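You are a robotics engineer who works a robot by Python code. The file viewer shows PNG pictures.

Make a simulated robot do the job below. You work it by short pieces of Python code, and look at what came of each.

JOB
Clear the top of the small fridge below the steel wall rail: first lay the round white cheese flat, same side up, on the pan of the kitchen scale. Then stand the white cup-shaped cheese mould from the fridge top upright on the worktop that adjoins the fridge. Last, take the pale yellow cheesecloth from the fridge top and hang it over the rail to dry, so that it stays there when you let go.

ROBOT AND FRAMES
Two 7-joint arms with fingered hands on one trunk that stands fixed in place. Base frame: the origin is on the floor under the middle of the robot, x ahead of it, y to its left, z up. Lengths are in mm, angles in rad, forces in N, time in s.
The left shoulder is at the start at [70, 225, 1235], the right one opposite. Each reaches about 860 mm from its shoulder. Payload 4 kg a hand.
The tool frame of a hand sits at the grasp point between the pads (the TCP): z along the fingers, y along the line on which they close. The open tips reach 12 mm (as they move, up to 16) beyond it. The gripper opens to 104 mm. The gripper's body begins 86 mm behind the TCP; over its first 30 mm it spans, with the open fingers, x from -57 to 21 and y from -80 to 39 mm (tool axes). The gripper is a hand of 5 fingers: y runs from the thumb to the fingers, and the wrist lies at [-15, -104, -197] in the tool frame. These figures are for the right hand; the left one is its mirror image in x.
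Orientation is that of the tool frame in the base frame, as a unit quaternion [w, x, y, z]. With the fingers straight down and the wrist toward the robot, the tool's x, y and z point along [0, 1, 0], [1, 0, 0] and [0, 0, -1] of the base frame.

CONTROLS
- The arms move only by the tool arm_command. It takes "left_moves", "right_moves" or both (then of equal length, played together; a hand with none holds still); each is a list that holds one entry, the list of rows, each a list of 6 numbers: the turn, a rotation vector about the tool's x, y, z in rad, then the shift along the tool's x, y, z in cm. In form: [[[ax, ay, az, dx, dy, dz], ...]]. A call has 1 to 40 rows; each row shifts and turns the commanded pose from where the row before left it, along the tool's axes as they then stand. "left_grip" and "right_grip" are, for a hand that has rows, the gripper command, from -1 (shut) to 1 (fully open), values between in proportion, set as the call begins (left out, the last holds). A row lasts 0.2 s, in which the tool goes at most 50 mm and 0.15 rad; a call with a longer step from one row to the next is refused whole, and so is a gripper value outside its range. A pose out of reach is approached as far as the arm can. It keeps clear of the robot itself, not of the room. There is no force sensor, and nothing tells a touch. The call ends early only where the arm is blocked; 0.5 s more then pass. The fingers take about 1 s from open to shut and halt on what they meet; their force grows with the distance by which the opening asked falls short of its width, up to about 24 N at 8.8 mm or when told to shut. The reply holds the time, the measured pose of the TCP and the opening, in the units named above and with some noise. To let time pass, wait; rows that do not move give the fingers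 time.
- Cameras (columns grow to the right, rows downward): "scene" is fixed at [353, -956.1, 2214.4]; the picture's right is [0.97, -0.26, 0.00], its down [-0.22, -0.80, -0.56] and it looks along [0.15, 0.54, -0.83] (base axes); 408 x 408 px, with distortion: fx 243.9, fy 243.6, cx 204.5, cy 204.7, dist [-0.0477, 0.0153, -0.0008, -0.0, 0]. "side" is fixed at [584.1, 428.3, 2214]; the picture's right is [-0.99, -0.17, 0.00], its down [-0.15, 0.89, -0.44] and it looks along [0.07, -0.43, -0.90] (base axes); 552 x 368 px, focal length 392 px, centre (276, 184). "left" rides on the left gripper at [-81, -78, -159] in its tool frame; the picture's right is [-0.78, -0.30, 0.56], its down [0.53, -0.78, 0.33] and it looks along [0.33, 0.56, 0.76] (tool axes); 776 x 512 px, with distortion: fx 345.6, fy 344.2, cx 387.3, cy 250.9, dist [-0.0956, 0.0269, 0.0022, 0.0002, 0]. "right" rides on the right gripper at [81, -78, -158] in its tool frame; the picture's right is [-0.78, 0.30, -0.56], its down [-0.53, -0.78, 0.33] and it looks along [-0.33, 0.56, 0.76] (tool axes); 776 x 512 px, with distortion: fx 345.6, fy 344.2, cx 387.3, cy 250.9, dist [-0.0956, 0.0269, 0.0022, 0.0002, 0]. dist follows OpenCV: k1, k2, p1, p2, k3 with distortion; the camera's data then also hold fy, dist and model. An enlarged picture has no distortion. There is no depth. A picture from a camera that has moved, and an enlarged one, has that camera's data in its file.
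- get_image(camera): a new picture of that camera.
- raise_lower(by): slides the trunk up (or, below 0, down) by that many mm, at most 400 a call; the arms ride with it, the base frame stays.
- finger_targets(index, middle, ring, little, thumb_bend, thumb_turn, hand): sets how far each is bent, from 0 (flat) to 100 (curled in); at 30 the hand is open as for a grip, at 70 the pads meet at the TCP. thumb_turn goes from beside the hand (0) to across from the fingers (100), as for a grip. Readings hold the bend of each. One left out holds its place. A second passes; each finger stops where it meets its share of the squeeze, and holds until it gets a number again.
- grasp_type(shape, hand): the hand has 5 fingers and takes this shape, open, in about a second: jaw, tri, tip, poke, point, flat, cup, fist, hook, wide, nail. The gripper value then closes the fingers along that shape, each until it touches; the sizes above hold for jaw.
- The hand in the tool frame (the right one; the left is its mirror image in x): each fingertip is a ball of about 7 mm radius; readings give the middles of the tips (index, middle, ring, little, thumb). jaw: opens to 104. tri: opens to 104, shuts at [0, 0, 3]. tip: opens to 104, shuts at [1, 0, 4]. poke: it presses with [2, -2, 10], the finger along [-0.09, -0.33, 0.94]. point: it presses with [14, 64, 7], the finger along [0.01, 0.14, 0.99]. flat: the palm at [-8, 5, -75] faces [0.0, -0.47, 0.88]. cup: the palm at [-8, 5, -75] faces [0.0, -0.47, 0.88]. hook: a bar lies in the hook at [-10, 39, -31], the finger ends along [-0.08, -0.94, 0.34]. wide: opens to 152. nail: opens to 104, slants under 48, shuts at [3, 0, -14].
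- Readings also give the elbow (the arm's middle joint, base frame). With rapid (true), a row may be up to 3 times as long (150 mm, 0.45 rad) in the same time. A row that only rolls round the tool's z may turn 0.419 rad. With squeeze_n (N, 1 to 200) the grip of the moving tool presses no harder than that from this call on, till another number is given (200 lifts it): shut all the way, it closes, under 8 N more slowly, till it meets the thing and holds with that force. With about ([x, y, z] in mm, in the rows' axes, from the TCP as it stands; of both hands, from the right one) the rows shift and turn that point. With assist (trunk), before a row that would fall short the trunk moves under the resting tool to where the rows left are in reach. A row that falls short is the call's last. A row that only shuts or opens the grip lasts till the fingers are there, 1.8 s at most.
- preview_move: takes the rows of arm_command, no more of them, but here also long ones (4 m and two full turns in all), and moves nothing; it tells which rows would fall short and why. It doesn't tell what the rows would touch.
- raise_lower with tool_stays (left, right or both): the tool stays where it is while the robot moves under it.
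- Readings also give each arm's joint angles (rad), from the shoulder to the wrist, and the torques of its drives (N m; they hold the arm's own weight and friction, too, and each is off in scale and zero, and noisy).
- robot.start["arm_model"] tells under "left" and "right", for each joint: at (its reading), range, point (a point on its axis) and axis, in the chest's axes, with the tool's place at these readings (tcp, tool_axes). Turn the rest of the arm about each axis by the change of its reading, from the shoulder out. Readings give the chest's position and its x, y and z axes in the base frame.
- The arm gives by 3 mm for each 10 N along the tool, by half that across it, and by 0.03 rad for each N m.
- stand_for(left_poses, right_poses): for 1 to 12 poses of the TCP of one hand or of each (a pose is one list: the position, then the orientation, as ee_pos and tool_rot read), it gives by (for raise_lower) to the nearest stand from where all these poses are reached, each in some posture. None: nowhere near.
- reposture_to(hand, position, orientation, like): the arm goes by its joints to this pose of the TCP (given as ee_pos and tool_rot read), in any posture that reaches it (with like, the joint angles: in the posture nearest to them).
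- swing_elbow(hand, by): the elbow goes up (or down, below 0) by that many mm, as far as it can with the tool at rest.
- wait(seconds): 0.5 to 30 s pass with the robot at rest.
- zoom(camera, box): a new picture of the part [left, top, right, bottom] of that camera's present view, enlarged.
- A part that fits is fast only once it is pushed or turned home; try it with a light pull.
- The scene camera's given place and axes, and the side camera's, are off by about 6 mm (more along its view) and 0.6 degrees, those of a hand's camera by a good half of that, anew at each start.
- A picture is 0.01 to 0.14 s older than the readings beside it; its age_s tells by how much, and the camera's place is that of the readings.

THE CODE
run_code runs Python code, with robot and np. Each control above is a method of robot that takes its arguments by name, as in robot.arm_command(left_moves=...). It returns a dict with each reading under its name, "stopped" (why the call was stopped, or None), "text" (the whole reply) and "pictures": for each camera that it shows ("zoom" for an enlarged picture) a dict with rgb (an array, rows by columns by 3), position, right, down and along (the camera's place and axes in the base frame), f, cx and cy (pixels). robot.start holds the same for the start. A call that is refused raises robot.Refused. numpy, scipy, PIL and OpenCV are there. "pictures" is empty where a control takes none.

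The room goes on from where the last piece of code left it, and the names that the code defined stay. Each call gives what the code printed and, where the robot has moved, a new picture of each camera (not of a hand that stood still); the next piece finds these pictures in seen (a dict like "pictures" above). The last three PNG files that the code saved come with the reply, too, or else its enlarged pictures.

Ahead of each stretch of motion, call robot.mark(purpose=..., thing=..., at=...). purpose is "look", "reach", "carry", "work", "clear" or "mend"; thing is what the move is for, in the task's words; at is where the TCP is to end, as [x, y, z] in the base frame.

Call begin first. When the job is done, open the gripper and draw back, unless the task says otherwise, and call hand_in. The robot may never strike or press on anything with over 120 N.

Request:
begin()

```text
The code runs in /workdir/runs/start0.
time: 0.0
left_ee_pos: [409.2, 165.1, 1586.1]
left_tool_rot: [0.001, 0.707, 0.707, -0.001]
left_gripper_width: 103.5
left_shape: jaw
left_bend: [30.0, 30.0, 30.0, 30.0, 30.0, 97.0]
left_fingertips: [[-6.1, 57.8, 3.0], [11.0, 58.6, 3.5], [28.1, 60.9, 0.0], [43.2, 56.9, -18.3], [-0.5, -59.1, 2.0]]
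left_joint angles: [2.745, 0.342, -1.59, 0.862, 1.864, -2.011, 0.581]
left_joint torques: [8.96, -0.83, 1.83, -2.16, -0.44, 0.59, -0.03]
left_elbow: [193.5, 315.2, 1527.7]
right_ee_pos: [391.4, -200.9, 1618.7]
right_tool_rot: [0.0, 0.707, 0.707, 0.001]
right_gripper_width: 103.7
right_shape: jaw
right_bend: [30.0, 30.0, 30.0, 30.0, 30.0, 97.0]
right_fingertips: [[6.3, 57.9, 3.8], [-11.7, 58.1, 3.5], [-27.7, 59.1, -0.1], [-43.5, 57.2, -19.3], [0.6, -58.8, 2.2]]
right_joint angles: [2.876, 0.278, -1.883, 0.632, 2.047, -2.011, 0.361]
right_joint torques: [8.05, -1.95, 1.59, -2.42, -0.26, 0.73, 0.02]
right_elbow: [157.7, -299.5, 1546.2]
trunk travel left (down, up): [-730.0, 210.0]
chest position: [0.9, 0.7, 1233.5]
chest axes: [[1.0, 0.0, -0.0002], [0.0, 1.0, 0.0], [0.0002, 0.0, 1.0]]
at 0 s; pictures: scene, right, left, side
```

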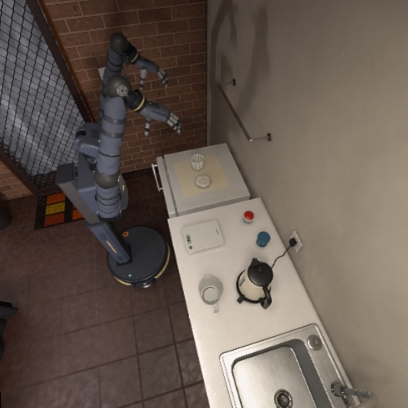

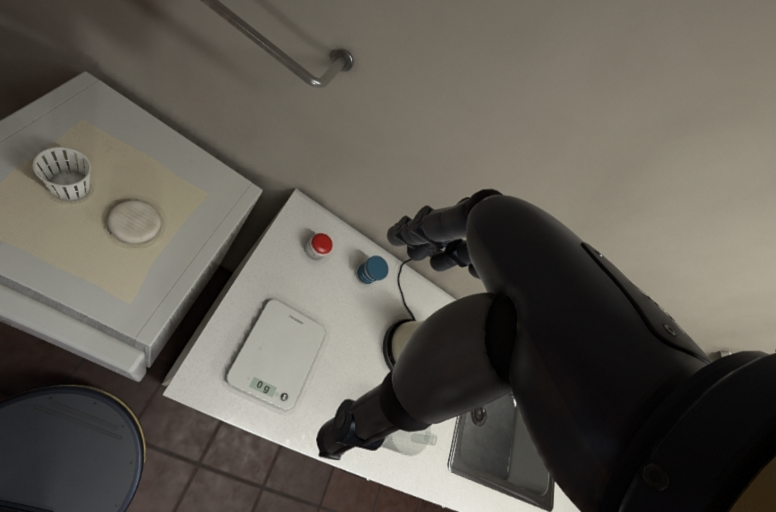

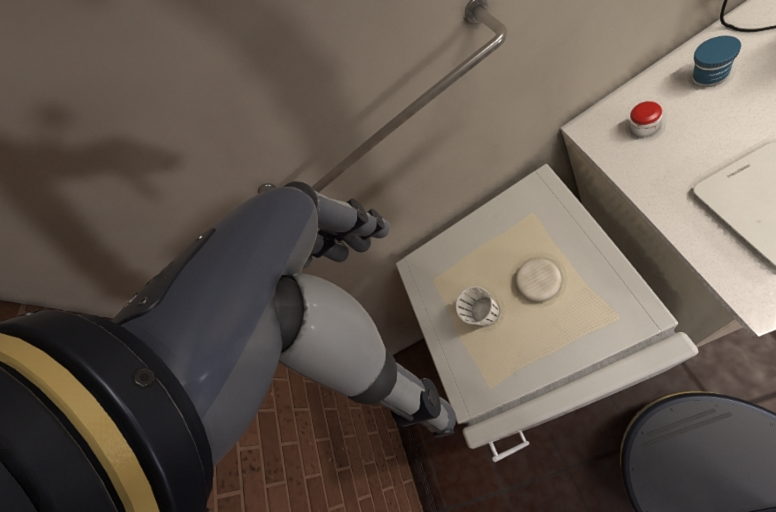

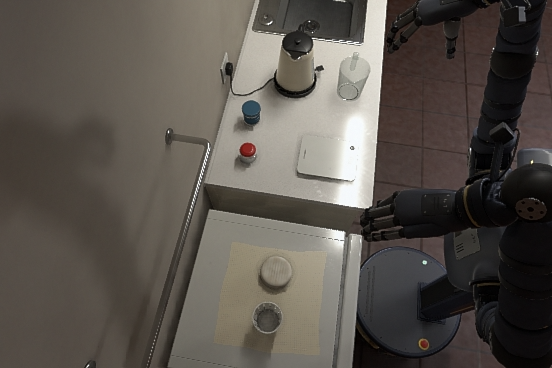

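```python
import numpy as np, cv2
from PIL import Image
S=robot.start
print(S.keys())
for k,v in S['pictures'].items():
    print(k,{a:(b if a!='rgb' else b.shape) for a,b in v.items()})
print(S['arm_model'])
for k,v in S['pictures'].items():
    Image.fromarray(v['rgb']).save(f'/workdir/runs/start0/s0_{k}.png') if False else None
z=robot.zoom(camera='side',box=[190,200,370,368])
print({a:(b if a!='rgb' else b.shape) for a,b in z['pictures']['zoom'].items()})
z2=robot.zoom(camera='left',box=[420,190,640,410])
z3=robot.zoom(camera='right',box=[0,90,230,320])
```

```text
dict_keys(['stopped', 'text', 'time', 'left_ee_pos', 'left_tool_rot', 'left_gripper_width', 'left_shape', 'left_bend', 'left_fingertips', 'left_joint angles', 'left_joint torques', 'left_elbow', 'right_ee_pos', 'right_tool_rot', 'right_gripper_width', 'right_shape', 'right_bend', 'right_fingertips', 'right_joint angles', 'right_joint torques', 'right_elbow', 'trunk travel left (down, up)', 'chest position', 'chest axes', 'pictures', 'arm_model'])
scene {'position': array([ 353. , -956.1, 2214.4]), 'right': array([ 0.9653, -0.2612,  0.    ]), 'down': array([-0.2164, -0.7997, -0.56  ]), 'along': array([ 0.1463,  0.5406, -0.8285]), 'f': 243.9, 'cx': 204.5, 'cy': 204.7, 'fy': 243.6, 'dist': array([-0.0477,  0.0153, -0.0008, -0.    ,  0.    ]), 'model': 'radial', 'age_s': 0.082, 'rgb': (408, 408, 3)}
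right {'position': array([ 316. , -121.3, 1778.3]), 'right': array([ 0.2955, -0.777 ,  0.5559]), 'down': array([-0.7758, -0.5347, -0.335 ]), 'along': array([ 0.5575, -0.3322, -0.7608]), 'f': 345.6, 'cx': 387.3, 'cy': 250.9, 'fy': 344.2, 'dist': array([-0.0956,  0.0269,  0.0022,  0.0002,  0.    ]), 'model': 'radial', 'age_s': 0.029, 'rgb': (512, 776, 3)}
left {'position': array([ 332.4,   85.7, 1744.1]), 'right': array([-0.2957, -0.7771, -0.5556]), 'down': array([-0.7768,  0.5341, -0.3336]), 'along': array([ 0.5559,  0.333 , -0.7616]), 'f': 345.6, 'cx': 387.3, 'cy': 250.9, 'fy': 344.2, 'dist': array([-0.0956,  0.0269,  0.0022,  0.0002,  0.    ]), 'model': 'radial', 'age_s': 0.025, 'rgb': (512, 776, 3)}
side {'position': array([ 584.1,  428.3, 2214. ]), 'right': array([-0.9861, -0.1659,  0.    ]), 'down': array([-0.1493,  0.8874, -0.4362]), 'along': array([ 0.0724, -0.4302, -0.8998]), 'f': 391.6, 'cx': 276.0, 'cy': 184.0, 'age_s': 0.114, 'rgb': (368, 552, 3)}
{'left': {'at': [2.74523, 0.34278, -1.58965, 0.86219, 1.86384, -2.0101, 0.58207], 'range': [[-1.15192, 2.96706], [-0.40143, 2.56563], [-2.56563, 2.56563], [0.03491, 2.51327], [-2.86234, 2.86234], [-2.00713, 2.00713], [-3.00197, 3.00197]], 'point': [[69.8, 155.0, 0.1], [69.8, 225.0, 0.1], [105.8, 258.3, 86.1], [192.7, 317.1, 292.9], [230.8, 285.2, 381.0], [304.2, 180.6, 548.6], [337.3, 180.6, 504.7]], 'axis': [[0.0, -1.0, 0.0], [-0.9225, 0.0, 0.3859], [-0.3634, -0.3361, -0.8689], [0.9199, 0.0178, -0.3917], [-0.3482, 0.4963, -0.7953], [-0.4384, -0.8361, -0.3298], [-0.6019, 0.0005, 0.7986]], 'slides': [False, False, False, False, False, False, False], 'tcp': [408.7, 165.4, 351.4], 'tool_axes': [[-0.0008, 1.0, -0.0012], [1.0, 0.0008, 0.0001], [0.0001, -0.0012, -1.0]]}, 'right': {'at': [2.87578, 0.27698, -1.88356, 0.63146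, 2.04762, -2.0101, 0.36111], 'range': [[-1.15192, 2.96706], [-0.40143, 2.56563], [-2.56563, 2.56563], [0.03491, 2.51327], [-2.86234, 2.86234], [-2.00713, 2.00713], [-3.00197, 3.00197]], 'point': [[69.8, -155.0, 0.1], [69.8, -225.0, 0.1], [94.8, -252.1, 92.0], [160.4, -297.0, 309.8], [199.1, -283.3, 402.3], [287.5, -215.9, 581.4], [320.7, -215.9, 537.5]], 'axis': [[0.0, -1.0, 0.0], [0.9649, 0.0, -0.2625], [0.2525, -0.2735, 0.9281], [-0.896, 0.296, 0.331], [0.4194, 0.3195, 0.8497], [0.2818, -0.9356, 0.2127], [0.6027, 0.0001, -0.798]], 'slides': [False, False, False, False, False, False, False], 'tcp': [392.2, -200.9, 384.3], 'tool_axes': [[0.0002, 1.0, 0.0003], [1.0, -0.0002, 0.0011], [0.0011, 0.0003, -1.0]]}}
{'position': array([ 584.1,  428.3, 2214. ]), 'right': array([-0.9861, -0.1659,  0.    ]), 'down': array([-0.1493,  0.8874, -0.4362]), 'along': array([ 0.0724, -0.4302, -0.8998]), 'f': 857.8, 'cx': 267.2, 'cy': -35.0, 'age_s': 0.114, 'rgb': (368, 552, 3)}
at 0 s; pictures: 002_zoom.png, 003_zoom.png, 004_zoom.png
```

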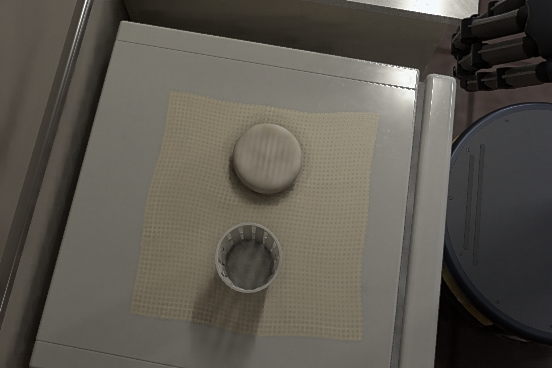

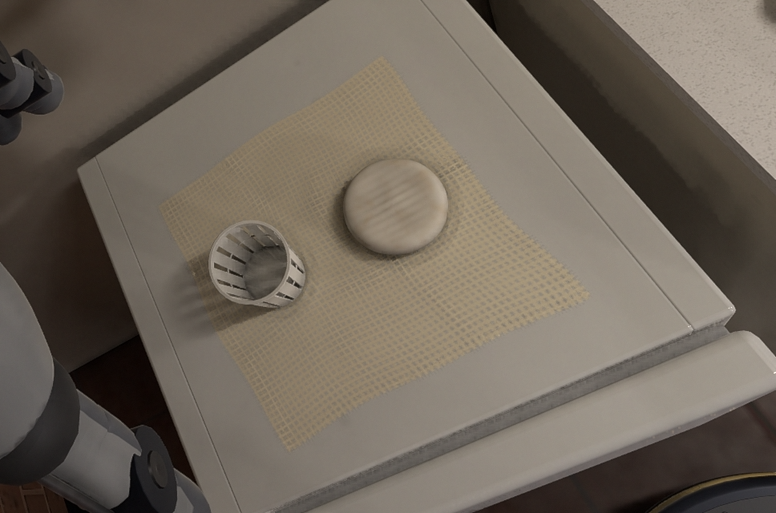

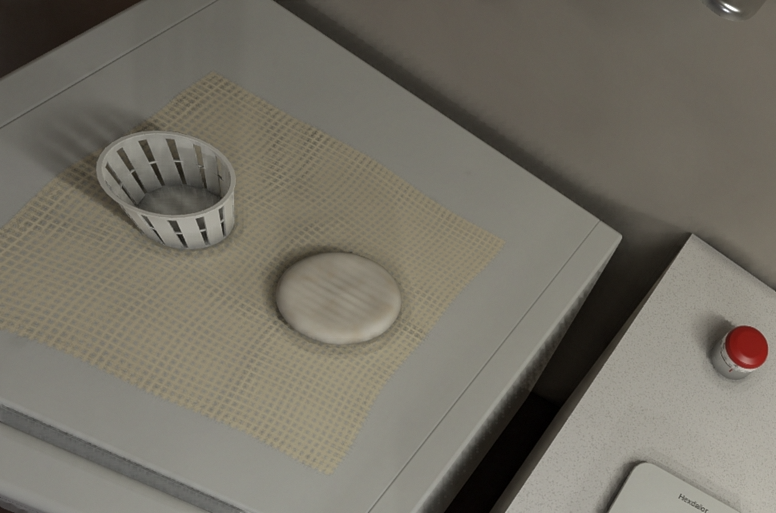

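```python
import os
print(os.getcwd(), os.listdir('.'))
ZS=z['pictures']['zoom'];ZL=z2['pictures']['zoom'];ZR=z3['pictures']['zoom']
P0=S['pictures']
def ray(c,u,v):
    fx=c['f'];fy=c.get('fy',fx)
    if 'dist' in c and c['dist'] is not None:
        K=np.array([[fx,0,c['cx']],[0,fy,c['cy']],[0,0,1]],float)
        p=cv2.undistortPoints(np.array([[[u,v]]],float),K,np.array(c['dist'],float))[0,0]
    else: p=np.array([(u-c['cx'])/fx,(v-c['cy'])/fy])
    d=np.array(c['right'])*p[0]+np.array(c['down'])*p[1]+np.array(c['along'])
    return np.array(c['position'],float),d/np.linalg.norm(d)
def proj(c,P):
    P=np.atleast_2d(P)-np.array(c['position'])
    X=np.stack([P@np.array(c['right']),P@np.array(c['down']),P@np.array(c['along'])],1)
    fx=c['f'];fy=c.get('fy',fx)
    K=np.array([[fx,0,c['cx']],[0,fy,c['cy']],[0,0,1]],float)
    d=np.array(c['dist'],float) if c.get('dist') is not None else np.zeros(5)
    return cv2.projectPoints(X.astype(float),np.zeros(3),np.zeros(3),K,d)[0][:,0]
def tri(*obs):
    A=np.zeros((3,3));b=np.zeros(3);R=[]
    for c,u,v in obs:
        o,d=ray(c,u,v);M=np.eye(3)-np.outer(d,d);A+=M;b+=M@o;R.append((o,M))
    p=np.linalg.solve(A,b)
    return p.round(1),[round(float(np.linalg.norm(M@(p-o))),1) for o,M in R]
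def onz(c,u,v,zz):
    o,d=ray(c,u,v);return (o+d*(zz-o[2])/d[2]).round(1)
for c in (ZS,ZL,ZR): print({a:b for a,b in c.items() if a!='rgb'})
print('cloth far right',tri((ZS,169,92),(ZL,383,56),(ZR,505,240)))
print('cloth near right',tri((ZS,378,112),(ZL,591,296),(ZR,329,475)))
print('cloth far left',tri((ZS,131,314),(ZL,160,207),(ZR,215,71)))
print('cloth near left',tri((ZS,363,341),(ZL,289,451)))
print('cheese',tri((ZS,268,157),(ZL,396,204),(ZR,338,295)))
print('mould rim',tri((ZS,248,258),(ZL,250,262),(ZR,166,172)))
print('fridge corner',tri((ZS,121,21),(ZR,621,236)))
za=robot.zoom(camera='side',box=[200,70,400,204])['pictures']['zoom']
zb=robot.zoom(camera='right',box=[170,210,410,440])['pictures']['zoom']
zc=robot.zoom(camera='scene',box=[150,160,290,300])['pictures']['zoom']
```

```text
/workdir/runs/start0 ['now.json', '.link', '.new', '.mark', '.shown', 'printed.txt', 'pics']
{'position': array([ 584.1,  428.3, 2214. ]), 'right': array([-0.9861, -0.1659,  0.    ]), 'down': array([-0.1493,  0.8874, -0.4362]), 'along': array([ 0.0724, -0.4302, -0.8998]), 'f': 857.8, 'cx': 267.2, 'cy': -35.0, 'age_s': 0.114}
{'position': array([ 332.4,   85.7, 1744.1]), 'right': array([-0.2957, -0.7771, -0.5556]), 'down': array([-0.7768,  0.5341, -0.3336]), 'along': array([ 0.5559,  0.333 , -0.7616]), 'f': 757.7, 'cx': 57.6, 'cy': 142.1, 'age_s': 0.025}
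{'position': array([ 316. , -121.3, 1778.3]), 'right': array([ 0.2955, -0.777 ,  0.5559]), 'down': array([-0.7758, -0.5347, -0.335 ]), 'along': array([ 0.5575, -0.3322, -0.7608]), 'f': 701.1, 'cx': 879.6, 'cy': 362.1, 'age_s': 0.029}
cloth far right (array([809.8,  35. , 859.1]), [3.5, 6.1, 5.9])
cloth near right (array([468. ,  14.1, 866. ]), [4.7, 4.5, 7.3])
cloth far left (array([794. , 372.8, 860.4]), [2.3, 7.3, 5.6])
cloth near left (array([456.3, 351.9, 842.2]), [2.3, 2.3])
cheese (array([630.8, 118.2, 885.5]), [4.2, 8.0, 7.6])
mould rim (array([632.9, 277.9, 945.7]), [3.9, 8.0, 7.5])
fridge corner (array([918.8, -72.1, 855.5]), [3.9, 3.9])
at 0 s; pictures: 005_zoom.png, 006_zoom.png, 007_zoom.png
```

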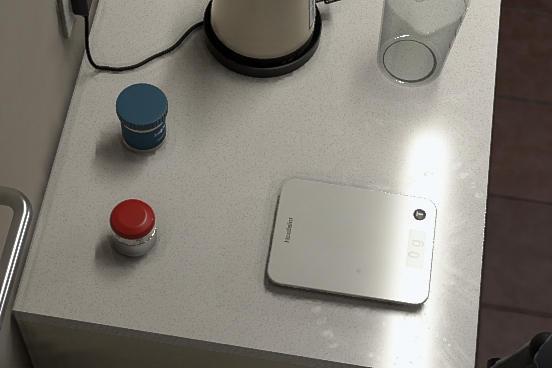

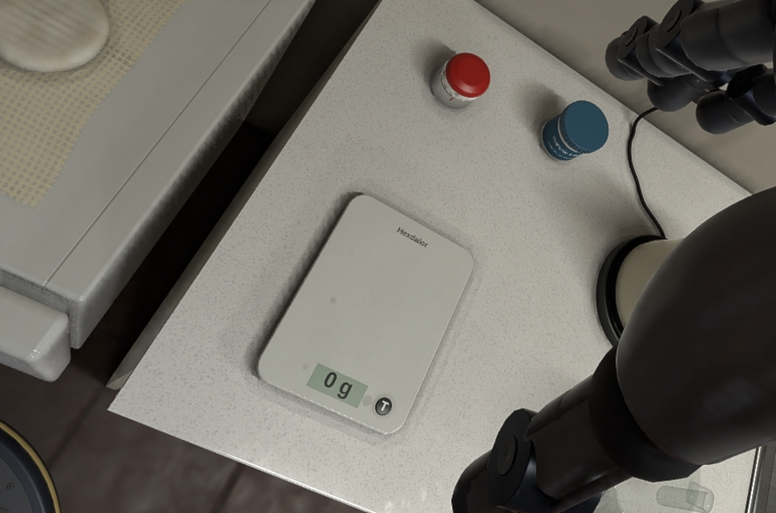

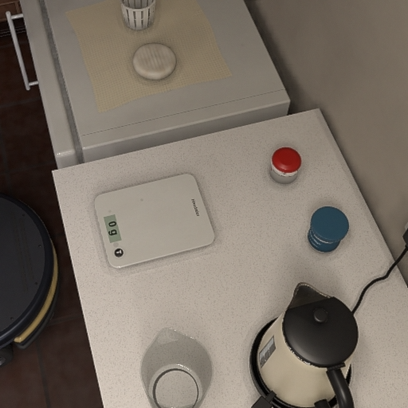

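```python
def Z(cam,box): return robot.zoom(camera=cam,box=box)['pictures']['zoom']
zd=Z('scene',[150,120,260,230])
ze=Z('scene',[200,60,290,150])
zf=Z('left',[230,0,530,200])
```

```text
at 0 s; pictures: 008_zoom.png, 009_zoom.png, 010_zoom.png
```

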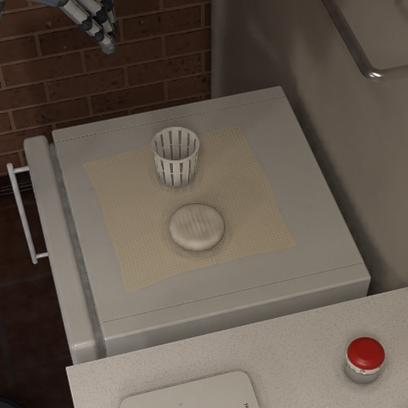

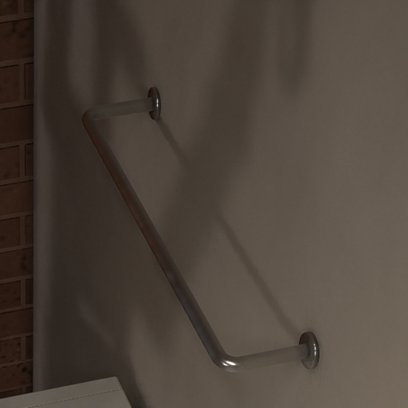

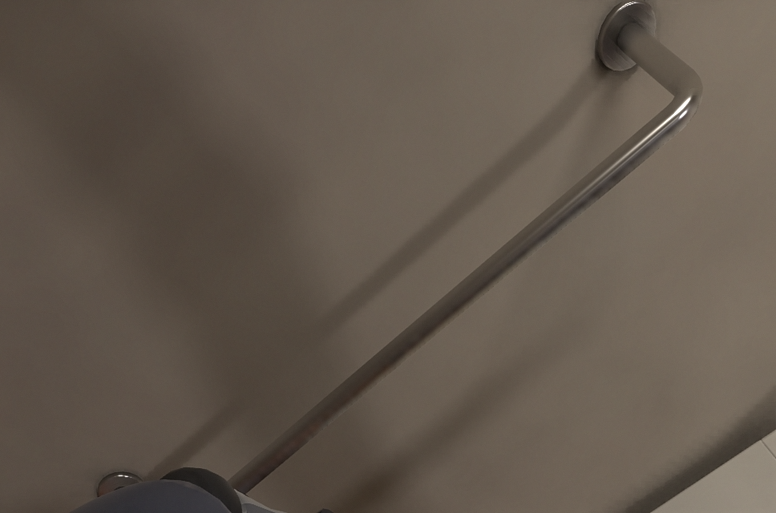

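```python
zg=Z('side',[60,110,260,368])
zh=Z('right',[190,0,370,120])
zi=Z('left',[540,0,776,340])
```

```text
at 0 s; pictures: 011_zoom.png, 012_zoom.png, 013_zoom.png
```

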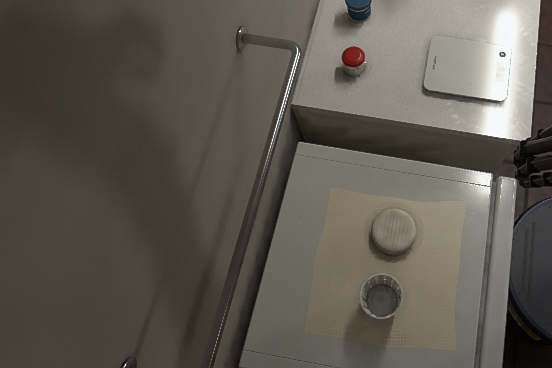

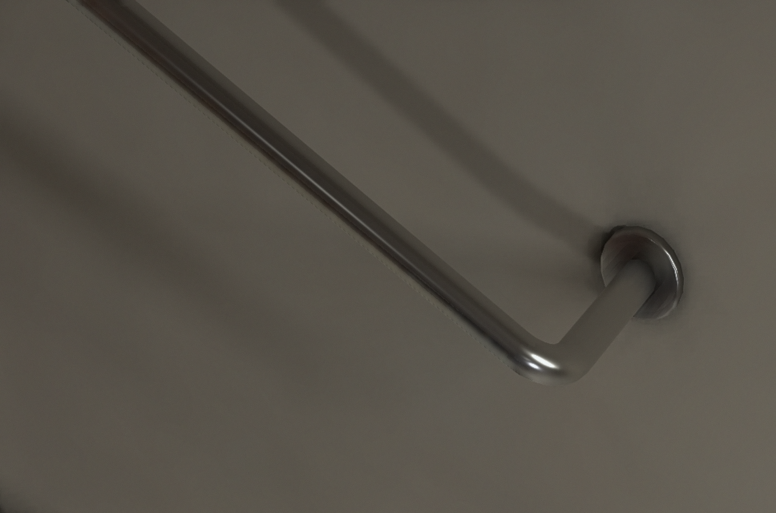

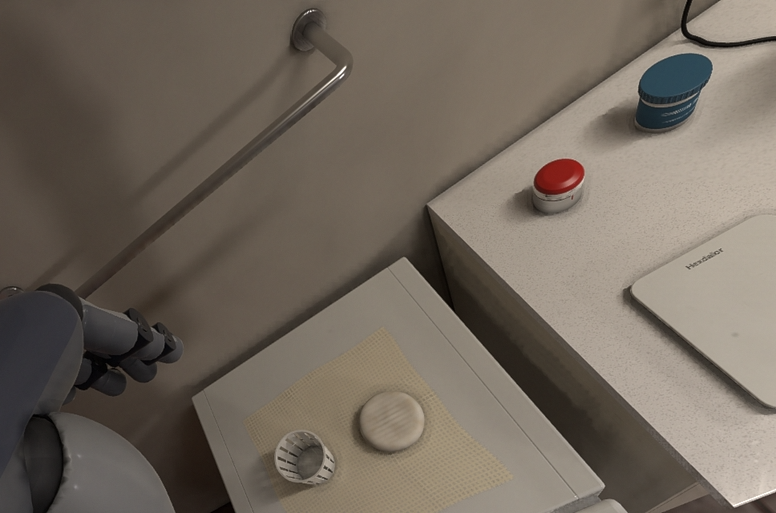

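```python
from scipy.optimize import least_squares
from scipy.spatial.transform import Rotation as Rot
L={
'cFR':[('side',ZS,169,92),('left',ZL,383,56),('right',ZR,505,240),('scene',zd,297,244)],
'cNR':[('side',ZS,378,112),('left',ZL,591,296),('right',ZR,329,475),('scene',zd,127,292)],
'cFL':[('side',ZS,131,314),('left',ZL,160,207),('right',ZR,215,71),('scene',zd,241,126)],
'cNL':[('side',ZS,363,341),('left',ZL,289,451),('scene',zd,83,163)],
'mould':[('side',ZS,248,258),('left',ZL,250,262),('right',ZR,166,172.5),('scene',zd,175.5,143)],
'frFR':[('side',ZS,121,21),('right',ZR,621,236),('scene',zd,370,277),('left',zi,405,257)],
'frFL':[('left',ZL,77,170),('scene',zd,281,86)],
'wtF':[('right',ZR,692,234),('left',zi,427,205),('side',za,12,310),('scene',zc,319,108)],
'wtN':[('right',zb,107,409),('scene',zc,52,170),('left',zi,738,507)],
'red':[('right',zb,468,73),('left',zi,559,175),('side',za,131.5,216),('scene',zc,286.5,159)],
'blue':[('right',zb,584,126),('left',zi,676,75),('side',za,142,103),('scene',zc,329.5,221)],
'T':[('right',zb,383.5,406),('side',za,419.5,214.5),('scene',zc,119,252.5)],
'dot':[('right',zb,333,299.5),('side',za,359,270.5),('scene',zc,142,199.5),('left',zi,735,335)],
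'hex':[('right',zb,413,237),('side',za,289,230),('scene',zc,195.5,207.5),('left',zi,705,259)],
'flR':[('right',zh,642,272),('left',zf,626,36),('scene',ze,309.5,350),('side',zg,240.5,39)],
}
cams=['scene','side','left','right']
sig={'scene':(6,.0105),'side':(6,.0105),'left':(3.5,.006),'right':(3.5,.006)}
def adj(c,p):
    R=Rot.from_rotvec(p[3:]).as_matrix();d=dict(c)
    d['position']=np.array(c['position'])+p[:3]
    for k in('right','down','along'): d[k]=R@np.array(c[k])
    return d
names=list(L)
X0=np.array([tri(*[o[1:] for o in L[n]])[0] for n in names])
def res(x):
    cp=x[:24].reshape(4,6);X=x[24:].reshape(-1,3);r=[]
    for i,c in enumerate(cams): r+=list(cp[i,:3]/sig[c][0]*1.3)+list(cp[i,3:]/sig[c][1]*1.3)
    for n,P in zip(names,X):
        for cn,c,u,v in L[n]:
            r+=list((proj(adj(c,cp[cams.index(cn)]),P)[0]-[u,v])/1.0)
    # level constraints
    zc_=X[[names.index(n) for n in('cFR','cNR','cFL','cNL')],2];r+=list((zc_-zc_.mean())/1.5)
    r.append((X[names.index('wtF'),2]-X[names.index('wtN'),2])/1.0)
    return np.array(r)
sol=least_squares(res,np.r_[np.zeros(24),X0.ravel()],loss='soft_l1',x_scale=np.r_[np.tile([1,1,1,.001,.001,.001],4),np.ones(X0.size)])
CP=dict(zip(cams,sol.x[:24].reshape(4,6)));X=sol.x[24:].reshape(-1,3)
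for c in cams: print(c,CP[c].round(4))
for n,P in zip(names,X): print(n,P.round(1),[ (proj(adj(c,CP[cn]),P)[0]-[u,v]).round(1).tolist() for cn,c,u,v in L[n]])
```

```text
scene [-1.3312e+00 -1.5510e-01  3.1665e+00 -9.0000e-04  2.6000e-03 -3.1000e-03]
side [ 6.0620e-01 -3.5065e+00 -1.8977e+00  2.7000e-03  1.8000e-03 -3.0000e-04]
left [-1.7578e+00  2.3477e+00  3.7667e+00  4.7000e-03  2.0000e-04 -7.0000e-04]
right [ 2.1979e+00 -7.9970e-01 -6.3994e+00 -5.4000e-03 -3.6000e-03  3.7000e-03]
cFR [810.2  35.8 857.3] [[0.6, 0.1], [-1.0, -0.4], [-0.1, 0.4], [0.2, 0.7]]
cNR [469.   14.5 856.7] [[0.6, 1.5], [0.7, -0.2], [0.2, -1.5], [-0.4, -0.1]]
cFL [795.8 373.6 856.6] [[-1.2, -0.9], [-0.0, -1.2], [-1.1, 0.4], [-1.2, -0.1]]
cNL [454.6 354.3 857.5] [[-0.3, -0.1], [-0.0, 0.6], [0.6, 0.5]]
mould [633.1 278.8 941.9] [[1.4, 0.2], [-1.0, 0.4], [0.8, 0.0], [0.1, -0.0]]
frFR [917.8 -73.6 855.8] [[0.5, 0.0], [0.1, -0.2], [0.2, 0.2], [-0.3, 0.0]]
frFL [919.8 469.  856. ] [[0.2, 0.1], [0.2, -0.2]]
wtF [ 948.6 -150.6  916.3] [[-0.5, -0.2], [0.4, -0.8], [-0.0, 0.1], [-0.1, 0.2]]
wtN [ 331.6 -149.6  916.4] [[0.5, 0.5], [-0.1, -0.3], [-0.5, 0.2]]
red [ 808.9 -287.   971.9] [[1.1, 0.2], [0.1, 0.1], [0.2, 1.0], [0.3, -0.6]]
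blue [ 826.3 -454.9  995.8] [[1.5, -0.8], [-0.0, 0.3], [0.2, 0.3], [-0.8, 0.5]]
T [ 424.9 -381.7  930.7] [[-0.4, -0.1], [-0.2, -0.5], [-0.1, 0.2]]
dot [ 498.8 -279.1  931.2] [[-0.6, -0.1], [-0.7, 0.1], [0.0, -0.0], [0.6, -0.2]]
hex [ 600.2 -326.6  931.9] [[-1.0, 0.1], [-0.6, -0.7], [0.1, -0.1], [0.2, -0.0]]
flR [ 947.8  -70.1 1354.9] [[-0.1, 0.2], [-0.0, 0.2], [0.2, -0.6], [-0.1, -1.2]]
at 0 s; pictures: none, as the robot has not moved
```

```python
def A(cn,c): return adj(c,CP[cn])
print('scale corners',[onz(A('right',zb),u,v,931) for u,v in [(357,189),(478,256),(393,437),(252,373)]])
print('display',[onz(A('right',zb),u,v,931) for u,v in [(318,363),(368,386),(357,409),(305,385)]])
# rail as a line
def plane(c,p,q):
    o,d1=ray(c,*p);_,d2=ray(c,*q);n=np.cross(d1,d2);n/=np.linalg.norm(n);return n,n@o
pl=[plane(A('right',zh),(100,2),(500,335)),plane(A('left',zf),(250,478),(660,130)),plane(A('scene',ze),(95,133),(212,345)),plane(A('side',zg),(211,365),(292,75))]
for y in(0,200,400):
    M=np.array([[n[0],n[2]] for n,d in pl]);b=np.array([d-n[1]*y for n,d in pl])
    s=np.linalg.lstsq(M,b,rcond=None)[0];print(y,s,(M@s-b).round(1))
print('flange L',tri((A('scene',ze),154,103),(A('left',zf),120,492)))
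c1=Z('scene',[168,142,236,210]);c2=Z('right',[15,135,175,255]);c3=Z('left',[445,240,575,340])
```

```text
scale corners [array([ 619., -243.,  931.]), array([ 619.5, -411.8,  931. ]), array([ 401.6, -406. ,  931. ]), array([ 403.5, -243.7,  931. ])]
display [array([ 436.4, -297.5,  931. ]), array([ 436.3, -356.9,  931. ]), array([ 412. , -356.9,  931. ]), array([ 412.8, -296.3,  931. ])]
0 [ 837.04307922 1356.4546847 ] [-0.9  0.7  0.6 -0.4]
200 [ 837.16715394 1356.04396741] [-1.2  0.8  1.1 -0.7]
400 [ 837.29122866 1355.63325012] [-1.5  0.8  1.7 -1.1]
flange L (array([ 946.6,  488. , 1356.9]), [0.9, 0.9])
at 0 s; pictures: 014_zoom.png, 015_zoom.png, 016_zoom.png
```

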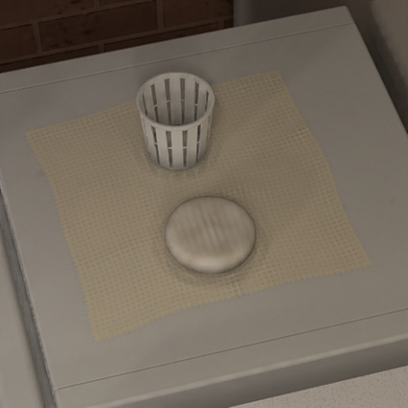

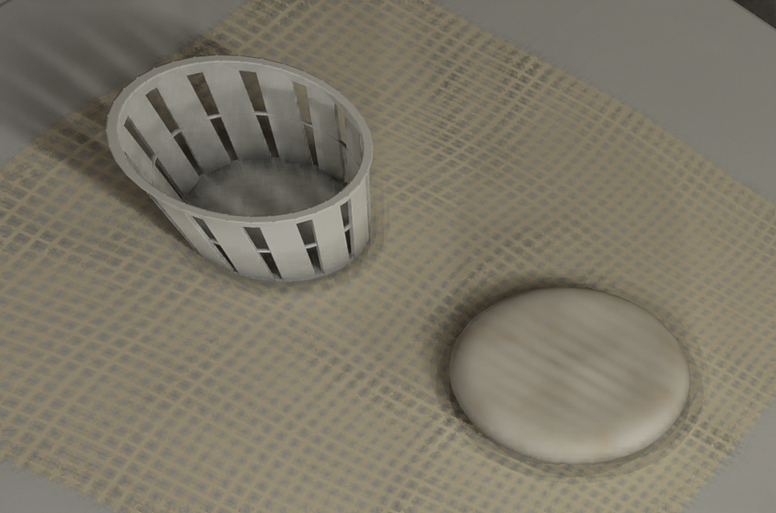

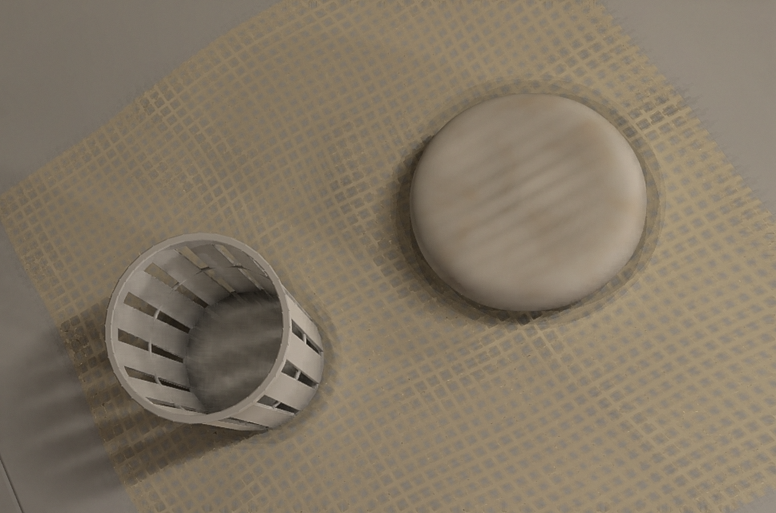

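```python
from scipy.spatial import ConvexHull
c4=Z('side',[235,245,325,345])
def sil_res(c,pts3,obs):
    uv=proj(c,pts3);h=ConvexHull(uv)
    return (np.array(obs)@h.equations[:,:2].T+h.equations[:,2]).max(1)
th=np.linspace(0,2*np.pi,90,endpoint=False)
def cheese_pts(p,z0=858):
    x,y,R,zt,r=p;P=[]
    for a in np.linspace(0,np.pi/2,6):
        rr=R-r+r*np.cos(a)
        for zz in(zt-r+r*np.sin(a),z0+r-r*np.sin(a)):
            P.append(np.c_[x+rr*np.cos(th),y+rr*np.sin(th),np.full(90,zz)])
    return np.vstack(P)
O=[(A('scene',c1),[(166,234),(256,233),(210,196),(212,273),(178,208),(244,208),(180,262),(243,261)]),
(A('right',c2),[(450,370),(690,375),(565,288),(575,463),(480,316),(655,316),(490,434),(660,432)]),
(A('left',c3),[(411,205),(646,200),(530,93),(528,311),(445,127),(612,123),(446,278),(612,277)])]
f=lambda p:np.concatenate([sil_res(c,cheese_pts(p),o) for c,o in O])
s=least_squares(f,[631,118,50,885,8]);print(s.x,s.fun.round(1))
def circ(p): return np.c_[p[0]+p[2]*np.cos(th),p[1]+p[2]*np.sin(th),np.full(90,p[3])]
O2=[(A('scene',c1),[(136,101),(215,100),(175,72),(176,130)]),(A('right',c2),[(107,130),(374,152),(220,56),(258,223)]),(A('left',c3),[(106,335),(291,320),(197,234),(190,423)])]
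s2=least_squares(lambda p:np.concatenate([sil_res(c,circ(p),o) for c,o in O2]),[633,279,47,942]);print(s2.x,s2.fun.round(1))
O3=[(A('scene',c1),[(178,169),(160,163),(196,163)]),(A('right',c2),[(285,281),(240,274),(340,269),(368,243)]),(A('left',c3),[(324,365),(305,408),(262,430)])]
s3=least_squares(lambda p:np.concatenate([sil_res(c,circ([s2.x[0],s2.x[1],p[0],858]),o) for c,o in O3]),[35]);print(s3.x,s3.fun.round(1))
```

```text
[634.77408311 119.16220071  54.45006432 883.15229771  12.79337528] [ 0.4 -1.6  1.   0.7  1.2 -0.3  0.4 -0.9  1.6  2.3 -2.1  1.8 -2.5  0.2
 -0.6 -1.1  0.4 -2.5  1.3  2.   0.4  0.4 -0.2 -1.3]
[635.47879859 279.68550598  47.71704314 936.42836055] [ 2.5 -1.9  0.9  0.4 -0.2  0.7 -1.5  1.3  1.6 -1.7  0.4 -1.2]
[39.4616786] [ 0.2 -0.9 -1.8  2.1  0.5  2.9  2.  -1.8 -1.9 -2.9]
at 0 s; pictures: 017_zoom.png
```

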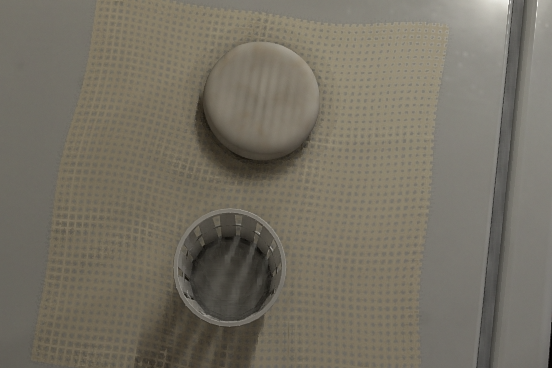

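```python
from scipy.interpolate import CubicSpline, PchipInterpolator
from scipy.spatial.transform import Slerp
R0=Rot.from_matrix(np.array([[0,1,0],[1,0,0],[0,0,-1]],float).T)
def ori(yaw=0,pitch=0,roll=0):
    # yaw about base z; pitch: fingers swing forward; roll: fingers swing to the left (deg)
    return Rot.from_euler('z',yaw,degrees=True)*Rot.from_euler('y',-pitch,degrees=True)*Rot.from_euler('x',roll,degrees=True)*R0
def q2R(q): return Rot.from_quat([q[1],q[2],q[3],q[0]])
def R2q(R): q=R.as_quat();return [float(q[3]),float(q[0]),float(q[1]),float(q[2])]
last=S
CMD={h:(np.array(S[h+'_ee_pos'],float),q2R(S[h+'_tool_rot'])) for h in('left','right')}
def dense(start,wps,N=400):
    P=np.array([start[0]]+[np.array(w[0],float) for w in wps]);Rs=[start[1]]+[w[1] for w in wps]
    d=[max(np.linalg.norm(P[i+1]-P[i]),(Rs[i].inv()*Rs[i+1]).magnitude()*330,1e-3) for i in range(len(P)-1)]
    t=np.r_[0,np.cumsum(d)];tt=np.linspace(0,t[-1],N)
    rv=np.array([(r*Rs[0].inv()).as_rotvec() for r in Rs])
    pp=PchipInterpolator(t,P)(tt);rr=Rot.from_rotvec(PchipInterpolator(t,rv)(tt))*Rs[0]
    ds=np.maximum(np.linalg.norm(np.diff(pp,axis=0),axis=1),(rr[:-1].inv()*rr[1:]).magnitude()*335)
    return pp,rr,np.r_[0,np.cumsum(ds+1e-9)]
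def prof(n,ra=2,rb=3):
    v=np.ones(n)
    for i in range(n): v[i]=min(1,(i+1)/(ra+1),(n-i)/(rb+1))
    return np.cumsum(v)/v.sum(),v.max()/v.sum()
def nrows(Ltot,vmax,ra,rb):
    n=1
    while prof(n,ra,rb)[1]*Ltot>vmax: n+=1
    return n
def plan(paths,vmax=45,ra=2,rb=3,n=None,start=None):
    st=start or CMD
    D={h:dense(st[h],w) for h,w in paths.items()}
    n=n or max(nrows(D[h][2][-1],vmax,ra,rb) for h in D);out={};poses={}
    for h,(pp,rr,s) in D.items():
        ss=np.clip(prof(n,ra,rb)[0]*s[-1],0,s[-1])
        ps=np.stack([np.interp(ss,s,pp[:,k]) for k in range(3)],1);rs=Slerp(s,rr)(ss)
        p,R=st[h];rows=[]
        for i in range(n):
            rows.append([float(a) for a in np.r_[(R.inv()*rs[i]).as_rotvec(),R.inv().apply(ps[i]-p)/10]]);p,R=ps[i],rs[i]
        out[h]=rows;poses[h]=(ps,rs)
    return out,poses
def preview(paths,**k):
    rows,_=plan(paths,**k);r=robot.preview_move(**{h+'_moves':[v] for h,v in rows.items()});print(len(list(rows.values())[0]),'rows:',r['text']);return r
def report(r,hs=('left','right')):
    print('t',r.get('time'),'stopped',r['stopped'],'chest',r.get('chest position'))
    for h in hs:
        p=np.array(r[h+'_ee_pos']);e=(q2R(r[h+'_tool_rot'])*CMD[h][1].inv()).as_rotvec()
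        print(h,'pos',p,'err',(p-CMD[h][0]).round(1),'rot err',e.round(3),'w',r[h+'_gripper_width'],'bend',r[h+'_bend'])
        print('   tips',r[h+'_fingertips']);print('   q',r[h+'_joint angles'],'elbow',r[h+'_elbow'],'tq',r[h+'_joint torques'])
def go(paths,vmax=45,ra=2,rb=3,n=None,pad=0,**kw):
    global last
    rows,poses=plan(paths,vmax,ra,rb,n)
    for h in rows: rows[h]+= [[0.]*6]*pad
    r=robot.arm_command(**{h+'_moves':[v] for h,v in rows.items()},**kw)
    for h in rows: CMD[h]=(poses[h][0][-1],poses[h][1][-1])
    last=r;report(r,list(rows));return r
def pose(p,R): return [float(a) for a in p]+R2q(R)
for nm,ps in {'cheese':[pose([634,119,871],ori(25)),pose([522,-326,945],ori(0))],
 'mould30':[pose([635,280,912],ori(0,0,30))],'mould40':[pose([635,280,912],ori(0,0,40)),pose([700,-300,975],ori(-30,0,40))],
 'pinch':[pose([685,60,865],ori(3))],
 'rail':[pose([880,10,1490],ori(15,62)),pose([860,10,1410],ori(15,62))],'rail0':[pose([880,10,1490],ori(0,62))],'rail50':[pose([875,10,1490],ori(10,45))]}.items():
    print(nm,robot.stand_for(right_poses=ps)['text'])
r=preview({'right':[([560,40,1150],ori(20)),([634,119,980],ori(25)),([634,119,871],ori(25))]})
print(r)
```

```text
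cheese by: -100.0
mould30 by: None
mould40 by: -100.0
pinch by: -100.0
rail by: None
rail0 by: None
rail50 by: None
22 rows: every row is in reach
right fingertips at the last pose, as now bent (base frame): [[685.0, 148.0, 867.0], [693.0, 133.0, 866.0], [700.0, 118.0, 870.0], [705.0, 103.0, 889.0], [581.0, 93.0, 868.0]]
{'stopped': None, 'text': 'every row is in reach\nright fingertips at the last pose, as now bent (base frame): [[685.0, 148.0, 867.0], [693.0, 133.0, 866.0], [700.0, 118.0, 870.0], [705.0, 103.0, 889.0], [581.0, 93.0, 868.0]]', 'every row is in reach': '', 'right fingertips at the last pose, as now bent (base frame)': [[685.0, 148.0, 867.0], [693.0, 133.0, 866.0], [700.0, 118.0, 870.0], [705.0, 103.0, 889.0], [581.0, 93.0, 868.0]], 'pictures': {}}
at 0 s; pictures: scene, side
```

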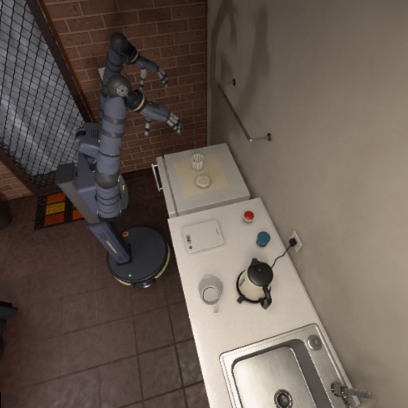

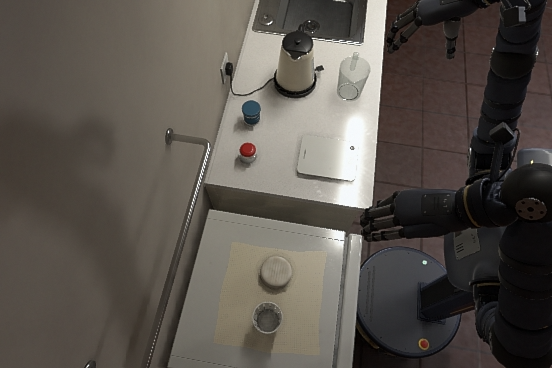

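```python
AM=S['arm_model']
def fk(h,q,chest=np.array([0.9,0.7,1233.5])):
    m=AM[h];T=np.eye(4);pts=[]
    for i in range(7):
        a=np.array(m['axis'][i]);p=np.array(m['point'][i]);Rm=Rot.from_rotvec(a/np.linalg.norm(a)*(q[i]-m['at'][i])).as_matrix()
        pts.append(T[:3,:3]@p+T[:3,3]+chest)
        Ti=np.eye(4);Ti[:3,:3]=Rm;Ti[:3,3]=p-Rm@p;T=T@Ti
    return T[:3,:3]@np.array(m['tcp'])+T[:3,3]+chest, Rot.from_matrix(T[:3,:3]@np.array(m['tool_axes']).T), pts
for q4 in(0.035,0.2,0.4,0.6,0.8,1.0):
    q=np.array(AM['right']['at']);q[3]=q4;pts=fk('right',q)[2];print(q4,np.linalg.norm(pts[5]-pts[1]).round(1))
p,R,pts=fk('right',AM['right']['at']);print(R.inv().apply(pts[5]-p))
def wd(h,p,R,zs):
    sgn=1 if h=='right' else -1
    return round(float(np.linalg.norm(np.array(p)+R.apply([-15*sgn,-104,-197])-[70.7,-225*sgn,zs])),0)
for y in(-10,20,50):
  for x in(850,860,870,880):
    out=[]
    for zz in(1410,1490):
        yaw=np.degrees(np.arctan2(y+225,x-70))-4
        R=ori(yaw,62+np.degrees(np.arctan2(zz-1443,830)))
        out.append((wd('right',[x,y,zz],R,1443),robot.stand_for(right_poses=[pose([x,y,zz],R)])['by']))
    print(x,y,out)
```

```text
0.035 640.6
0.2 640.8
0.4 635.2
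0.6 623.2
0.8 605.1
1.0 580.9
[ -14.96177009 -104.48012815 -197.2195433 ]
850 -10 [(586.0, 200.0), (587.0, 200.0)]
860 -10 [(595.0, 200.0), (596.0, 200.0)]
870 -10 [(605.0, 200.0), (606.0, 200.0)]
880 -10 [(615.0, None), (615.0, None)]
850 20 [(594.0, 200.0), (595.0, 200.0)]
860 20 [(604.0, 200.0), (605.0, 200.0)]
870 20 [(613.0, None), (614.0, None)]
880 20 [(623.0, None), (624.0, None)]
850 50 [(604.0, 200.0), (604.0, 200.0)]
860 50 [(613.0, None), (614.0, None)]
870 50 [(623.0, None), (623.0, None)]
880 50 [(632.0, None), (633.0, None)]
at 0 s; pictures: scene, side
```

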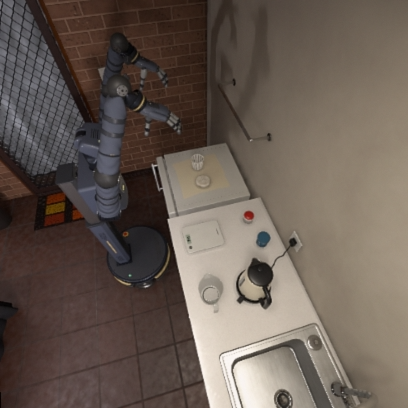

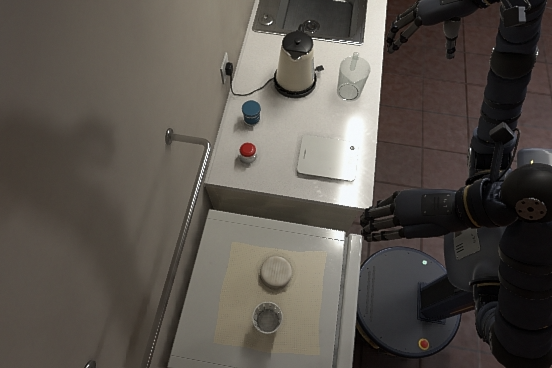

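```python
for x,y in[(880,0),(890,0),(890,20),(900,20)]:
    R=ori(12,65)
    print(x,y,wd('right',[x,y,1280],R,1233.5));preview({'right':[([600,-100,1300],ori(10,30)),([780,y,1280],R),([x,y,1280],R)]})
for roll in(30,40):
    print(wd('right',[635,280,912],ori(0,0,roll),1233.5));preview({'right':[([522,-326,1050],ori(0)),([600,100,1040],ori(0,0,20)),([635,280,912],ori(0,0,roll))]})
print(wd('right',[690,60,865],ori(3),1233.5));preview({'right':[([522,-326,1050],ori(0)),([690,60,950],ori(3)),([690,60,865],ori(3))]})
```

```text
880 0 618.0
20 rows: every row is in reach
right fingertips at the last pose, as now bent (base frame): [[906.0, 11.0, 1331.0], [911.0, -5.0, 1332.0], [911.0, -23.0, 1333.0], [897.0, -41.0, 1340.0], [858.0, -5.0, 1226.0]]
890 0 628.0
20 rows: every row is in reach
right fingertips at the last pose, as now bent (base frame): [[916.0, 11.0, 1331.0], [921.0, -5.0, 1331.0], [921.0, -22.0, 1333.0], [907.0, -41.0, 1339.0], [868.0, -5.0, 1225.0]]
890 20 633.0
20 rows: every row is in reach
right fingertips at the last pose, as now bent (base frame): [[916.0, 31.0, 1331.0], [921.0, 15.0, 1331.0], [921.0, -3.0, 1333.0], [907.0, -21.0, 1339.0], [868.0, 15.0, 1225.0]]
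900 20 643.0
20 rows: every row is in reach
right fingertips at the last pose, as now bent (base frame): [[926.0, 31.0, 1331.0], [931.0, 15.0, 1331.0], [931.0, -3.0, 1333.0], [916.0, -21.0, 1339.0], [878.0, 15.0, 1225.0]]
626.0
31 rows: right hand would fall short: row 31 (row 31: the arm would meet the robot's body; short by 10.0 mm and 0.0 rad; the last pose is in reach with the trunk moved by -50.0 mm; with assist the robot looks for a place from which the rows are in reach)
right fingertips at the last pose, as now bent (base frame): [[694.0, 286.0, 911.0], [695.0, 272.0, 902.0], [695.0, 255.0, 897.0], [693.0, 232.0, 906.0], [577.0, 280.0, 909.0]]
616.0
31 rows: every row is in reach
right fingertips at the last pose, as now bent (base frame): [[694.0, 286.0, 912.0], [695.0, 273.0, 901.0], [695.0, 258.0, 893.0], [693.0, 234.0, 898.0], [577.0, 280.0, 909.0]]
605.0
28 rows: every row is in reach
right fingertips at the last pose, as now bent (base frame): [[748.0, 68.0, 861.0], [750.0, 51.0, 860.0], [751.0, 34.0, 864.0], [750.0, 19.0, 883.0], [632.0, 56.0, 862.0]]
at 0 s; pictures: scene, side
```

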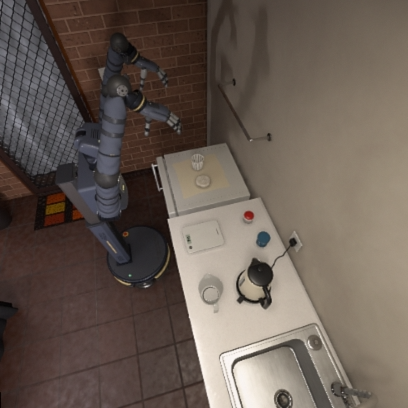

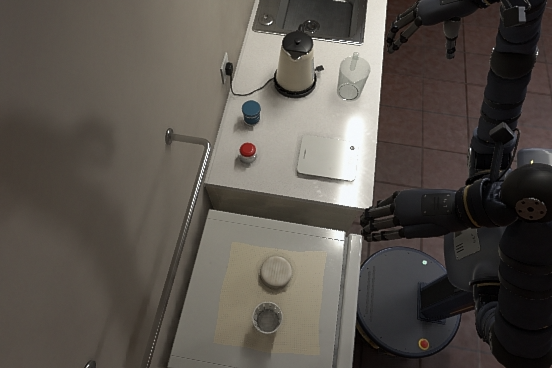

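```python
def trunk(by,**k):
    global last
    r=robot.raise_lower(by=by,**k)
    dz=r['chest position'][2]-last['chest position'][2]
    for h in CMD: CMD[h]=(CMD[h][0]+[0,0,by],CMD[h][1])
    last=r;print('dz',dz);report(r);return r
robot.mark(purpose='reach',thing='round white cheese',at=[634,119,871])
trunk(-100)
r=robot.grasp_type(shape='wide',hand='right');report(r,['right'])
Rc=ori(22)
path={'right':[([540,10,1180],ori(16)),([632,116,1010],Rc),([634,119,960],Rc)]}
pr=preview(path)
if 'every row' in pr['text']:
    go(path,right_grip=0.8)
```

```text
dz -98.90000000000009
t 1.8 stopped None chest [1.1, 0.4, 1134.6]
left pos [ 408.   165.5 1486.4] err [-1.2  0.4  0.3] rot err [0.    0.    0.003] w 103.5 bend [30.0, 30.0, 30.0, 30.0, 30.0, 97.0]
   tips [[-6.1, 57.8, 3.0], [11.0, 58.6, 3.5], [28.1, 60.9, 0.0], [43.2, 56.9, -18.3], [-0.5, -59.1, 2.0]]
   q [2.745, 0.342, -1.587, 0.86, 1.861, -2.012, 0.581] elbow [192.5, 316.1, 1430.8] tq [8.31, -0.45, 2.18, -1.81, -0.35, 0.76, -0.02]
right pos [ 393.4 -199.8 1519.5] err [2.  1.1 0.8] rot err [0. 0. 0.] w 103.7 bend [30.0, 30.0, 30.0, 30.0, 30.0, 97.0]
   tips [[6.3, 57.9, 3.8], [-11.7, 58.1, 3.5], [-27.7, 59.1, -0.1], [-43.5, 57.2, -19.3], [0.6, -58.8, 2.2]]
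   q [2.876, 0.276, -1.888, 0.628, 2.051, -2.009, 0.36] elbow [161.8, -296.1, 1444.5] tq [8.42, -1.41, 1.68, -2.15, -0.2, 0.84, 0.05]
t 2.7 stopped None chest [1.4, 0.3, 1134.6]
right pos [ 393.8 -200.1 1519.2] err [2.4 0.8 0.5] rot err [ 0.001 -0.001  0.   ] w 149.6 bend [14.0, 16.0, 14.0, 5.0, 0.0, 100.0]
   tips [[5.5, 82.8, -13.5], [-10.8, 82.0, -12.8], [-27.7, 81.7, -14.4], [-44.5, 73.5, -32.7], [0.0, -82.9, -14.1]]
   q [2.876, 0.278, -1.888, 0.632, 2.053, -2.009, 0.361] elbow [161.3, -298.1, 1445.4] tq [8.09, -1.36, 1.54, -2.03, -0.26, 0.79, 0.06]
19 rows: every row is in reach
right fingertips at the last pose, as now bent (base frame): [[709.0, 154.0, 972.0], [715.0, 139.0, 971.0], [722.0, 123.0, 974.0], [720.0, 104.0, 992.0], [558.0, 87.0, 973.0]]
t 7.1 stopped None chest [1.4, 0.2, 1134.5]
right pos [634.7 118.  959.7] err [ 0.7 -1.  -0.3] rot err [-0.003  0.007 -0.002] w 135.4 bend [20.0, 21.0, 19.0, 10.0, 0.0, 100.0]
   tips [[6.3, 75.1, -6.8], [-10.4, 76.5, -7.1], [-27.9, 75.8, -10.3], [-43.8, 72.0, -30.1], [0.2, -76.0, -8.4]]
   q [1.833, -0.024, -1.918, 1.164, 1.44, -0.922, 0.944] elbow [392.1, -197.6, 1213.4] tq [20.76, 2.19, 6.36, -2.56, -0.44, 0.43, -0.03]
at 7 s; pictures: scene, right, left, side
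```

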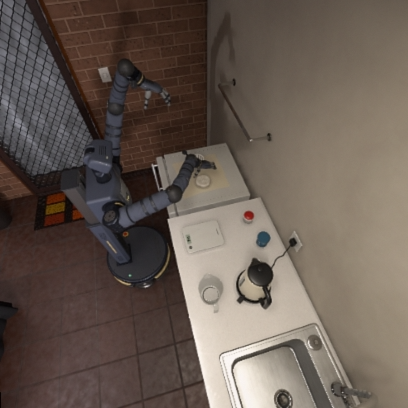

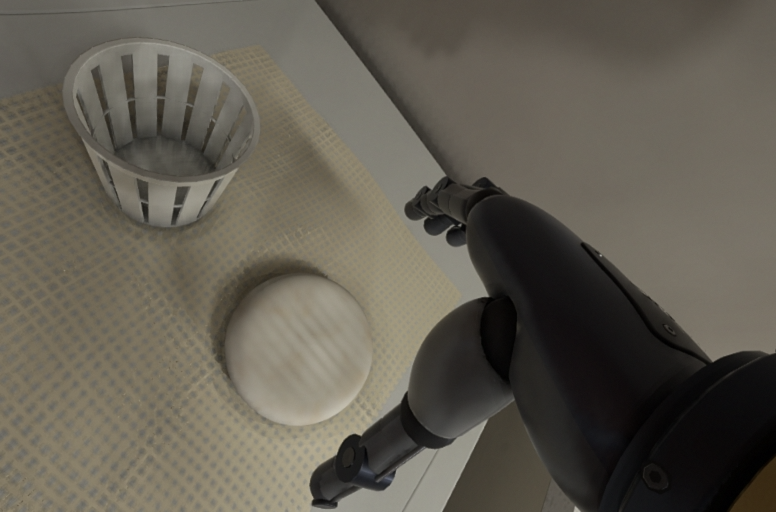

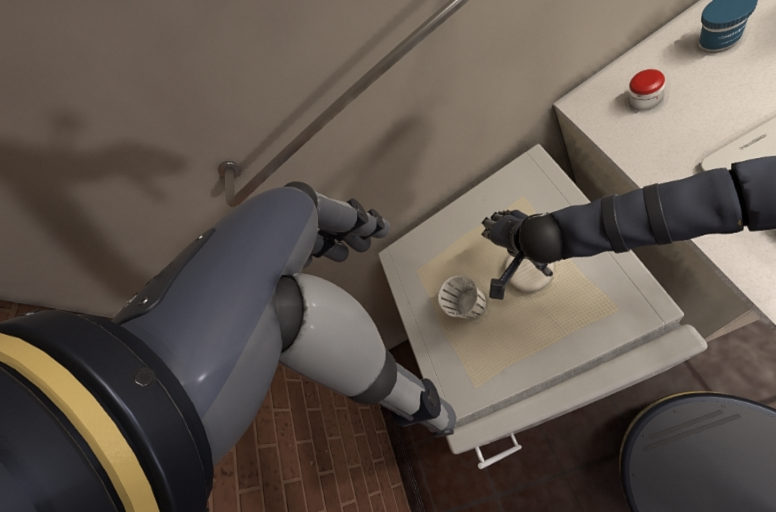

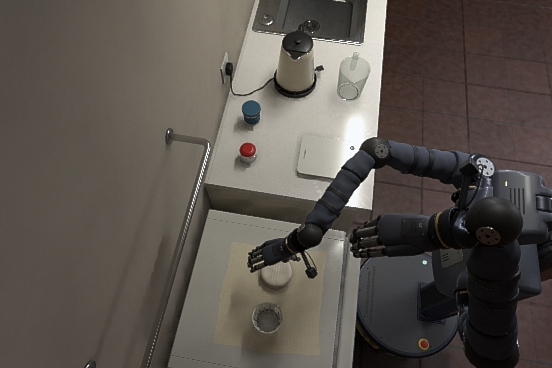

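```python
def camR(c): return np.array([c['right'],c['down'],c['along']]).T
def AH(h,c):
    M=camR(c)@camR(P0[h]).T
    return adj(c,np.r_[M@CP[h][:3],M@CP[h][3:]])
R1=seen['right']
d1=Z('right',[190,250,410,440]);d2=Z('right',[40,20,300,240]);d3=Z('right',[380,240,520,360])
def overlay(c,sets,name):
    im=np.ascontiguousarray(c['rgb']).copy()
    for P,col in sets:
        for u,v in proj(c,P):
            if abs(u)<5000 and abs(v)<5000: cv2.circle(im,(int(round(u)),int(round(v))),1,col,-1)
    Image.fromarray(im).save(name)
def hull3(c,P): return P[ConvexHull(proj(c,P)).vertices]
overlay(AH('right',d1),[(hull3(AH('right',d1),cheese_pts(s.x)),(255,0,0))],'o1.png')
overlay(AH('right',d2),[(circ(s2.x),(255,0,0)),(circ([s2.x[0],s2.x[1],37,858]),(0,255,0)),(X[:4],(0,0,255))],'o2.png')
overlay(AH('right',d3),[(X[:4],(0,0,255))],'o3.png')
```

```text
at 7 s; pictures: o1.png, o2.png, o3.png
```

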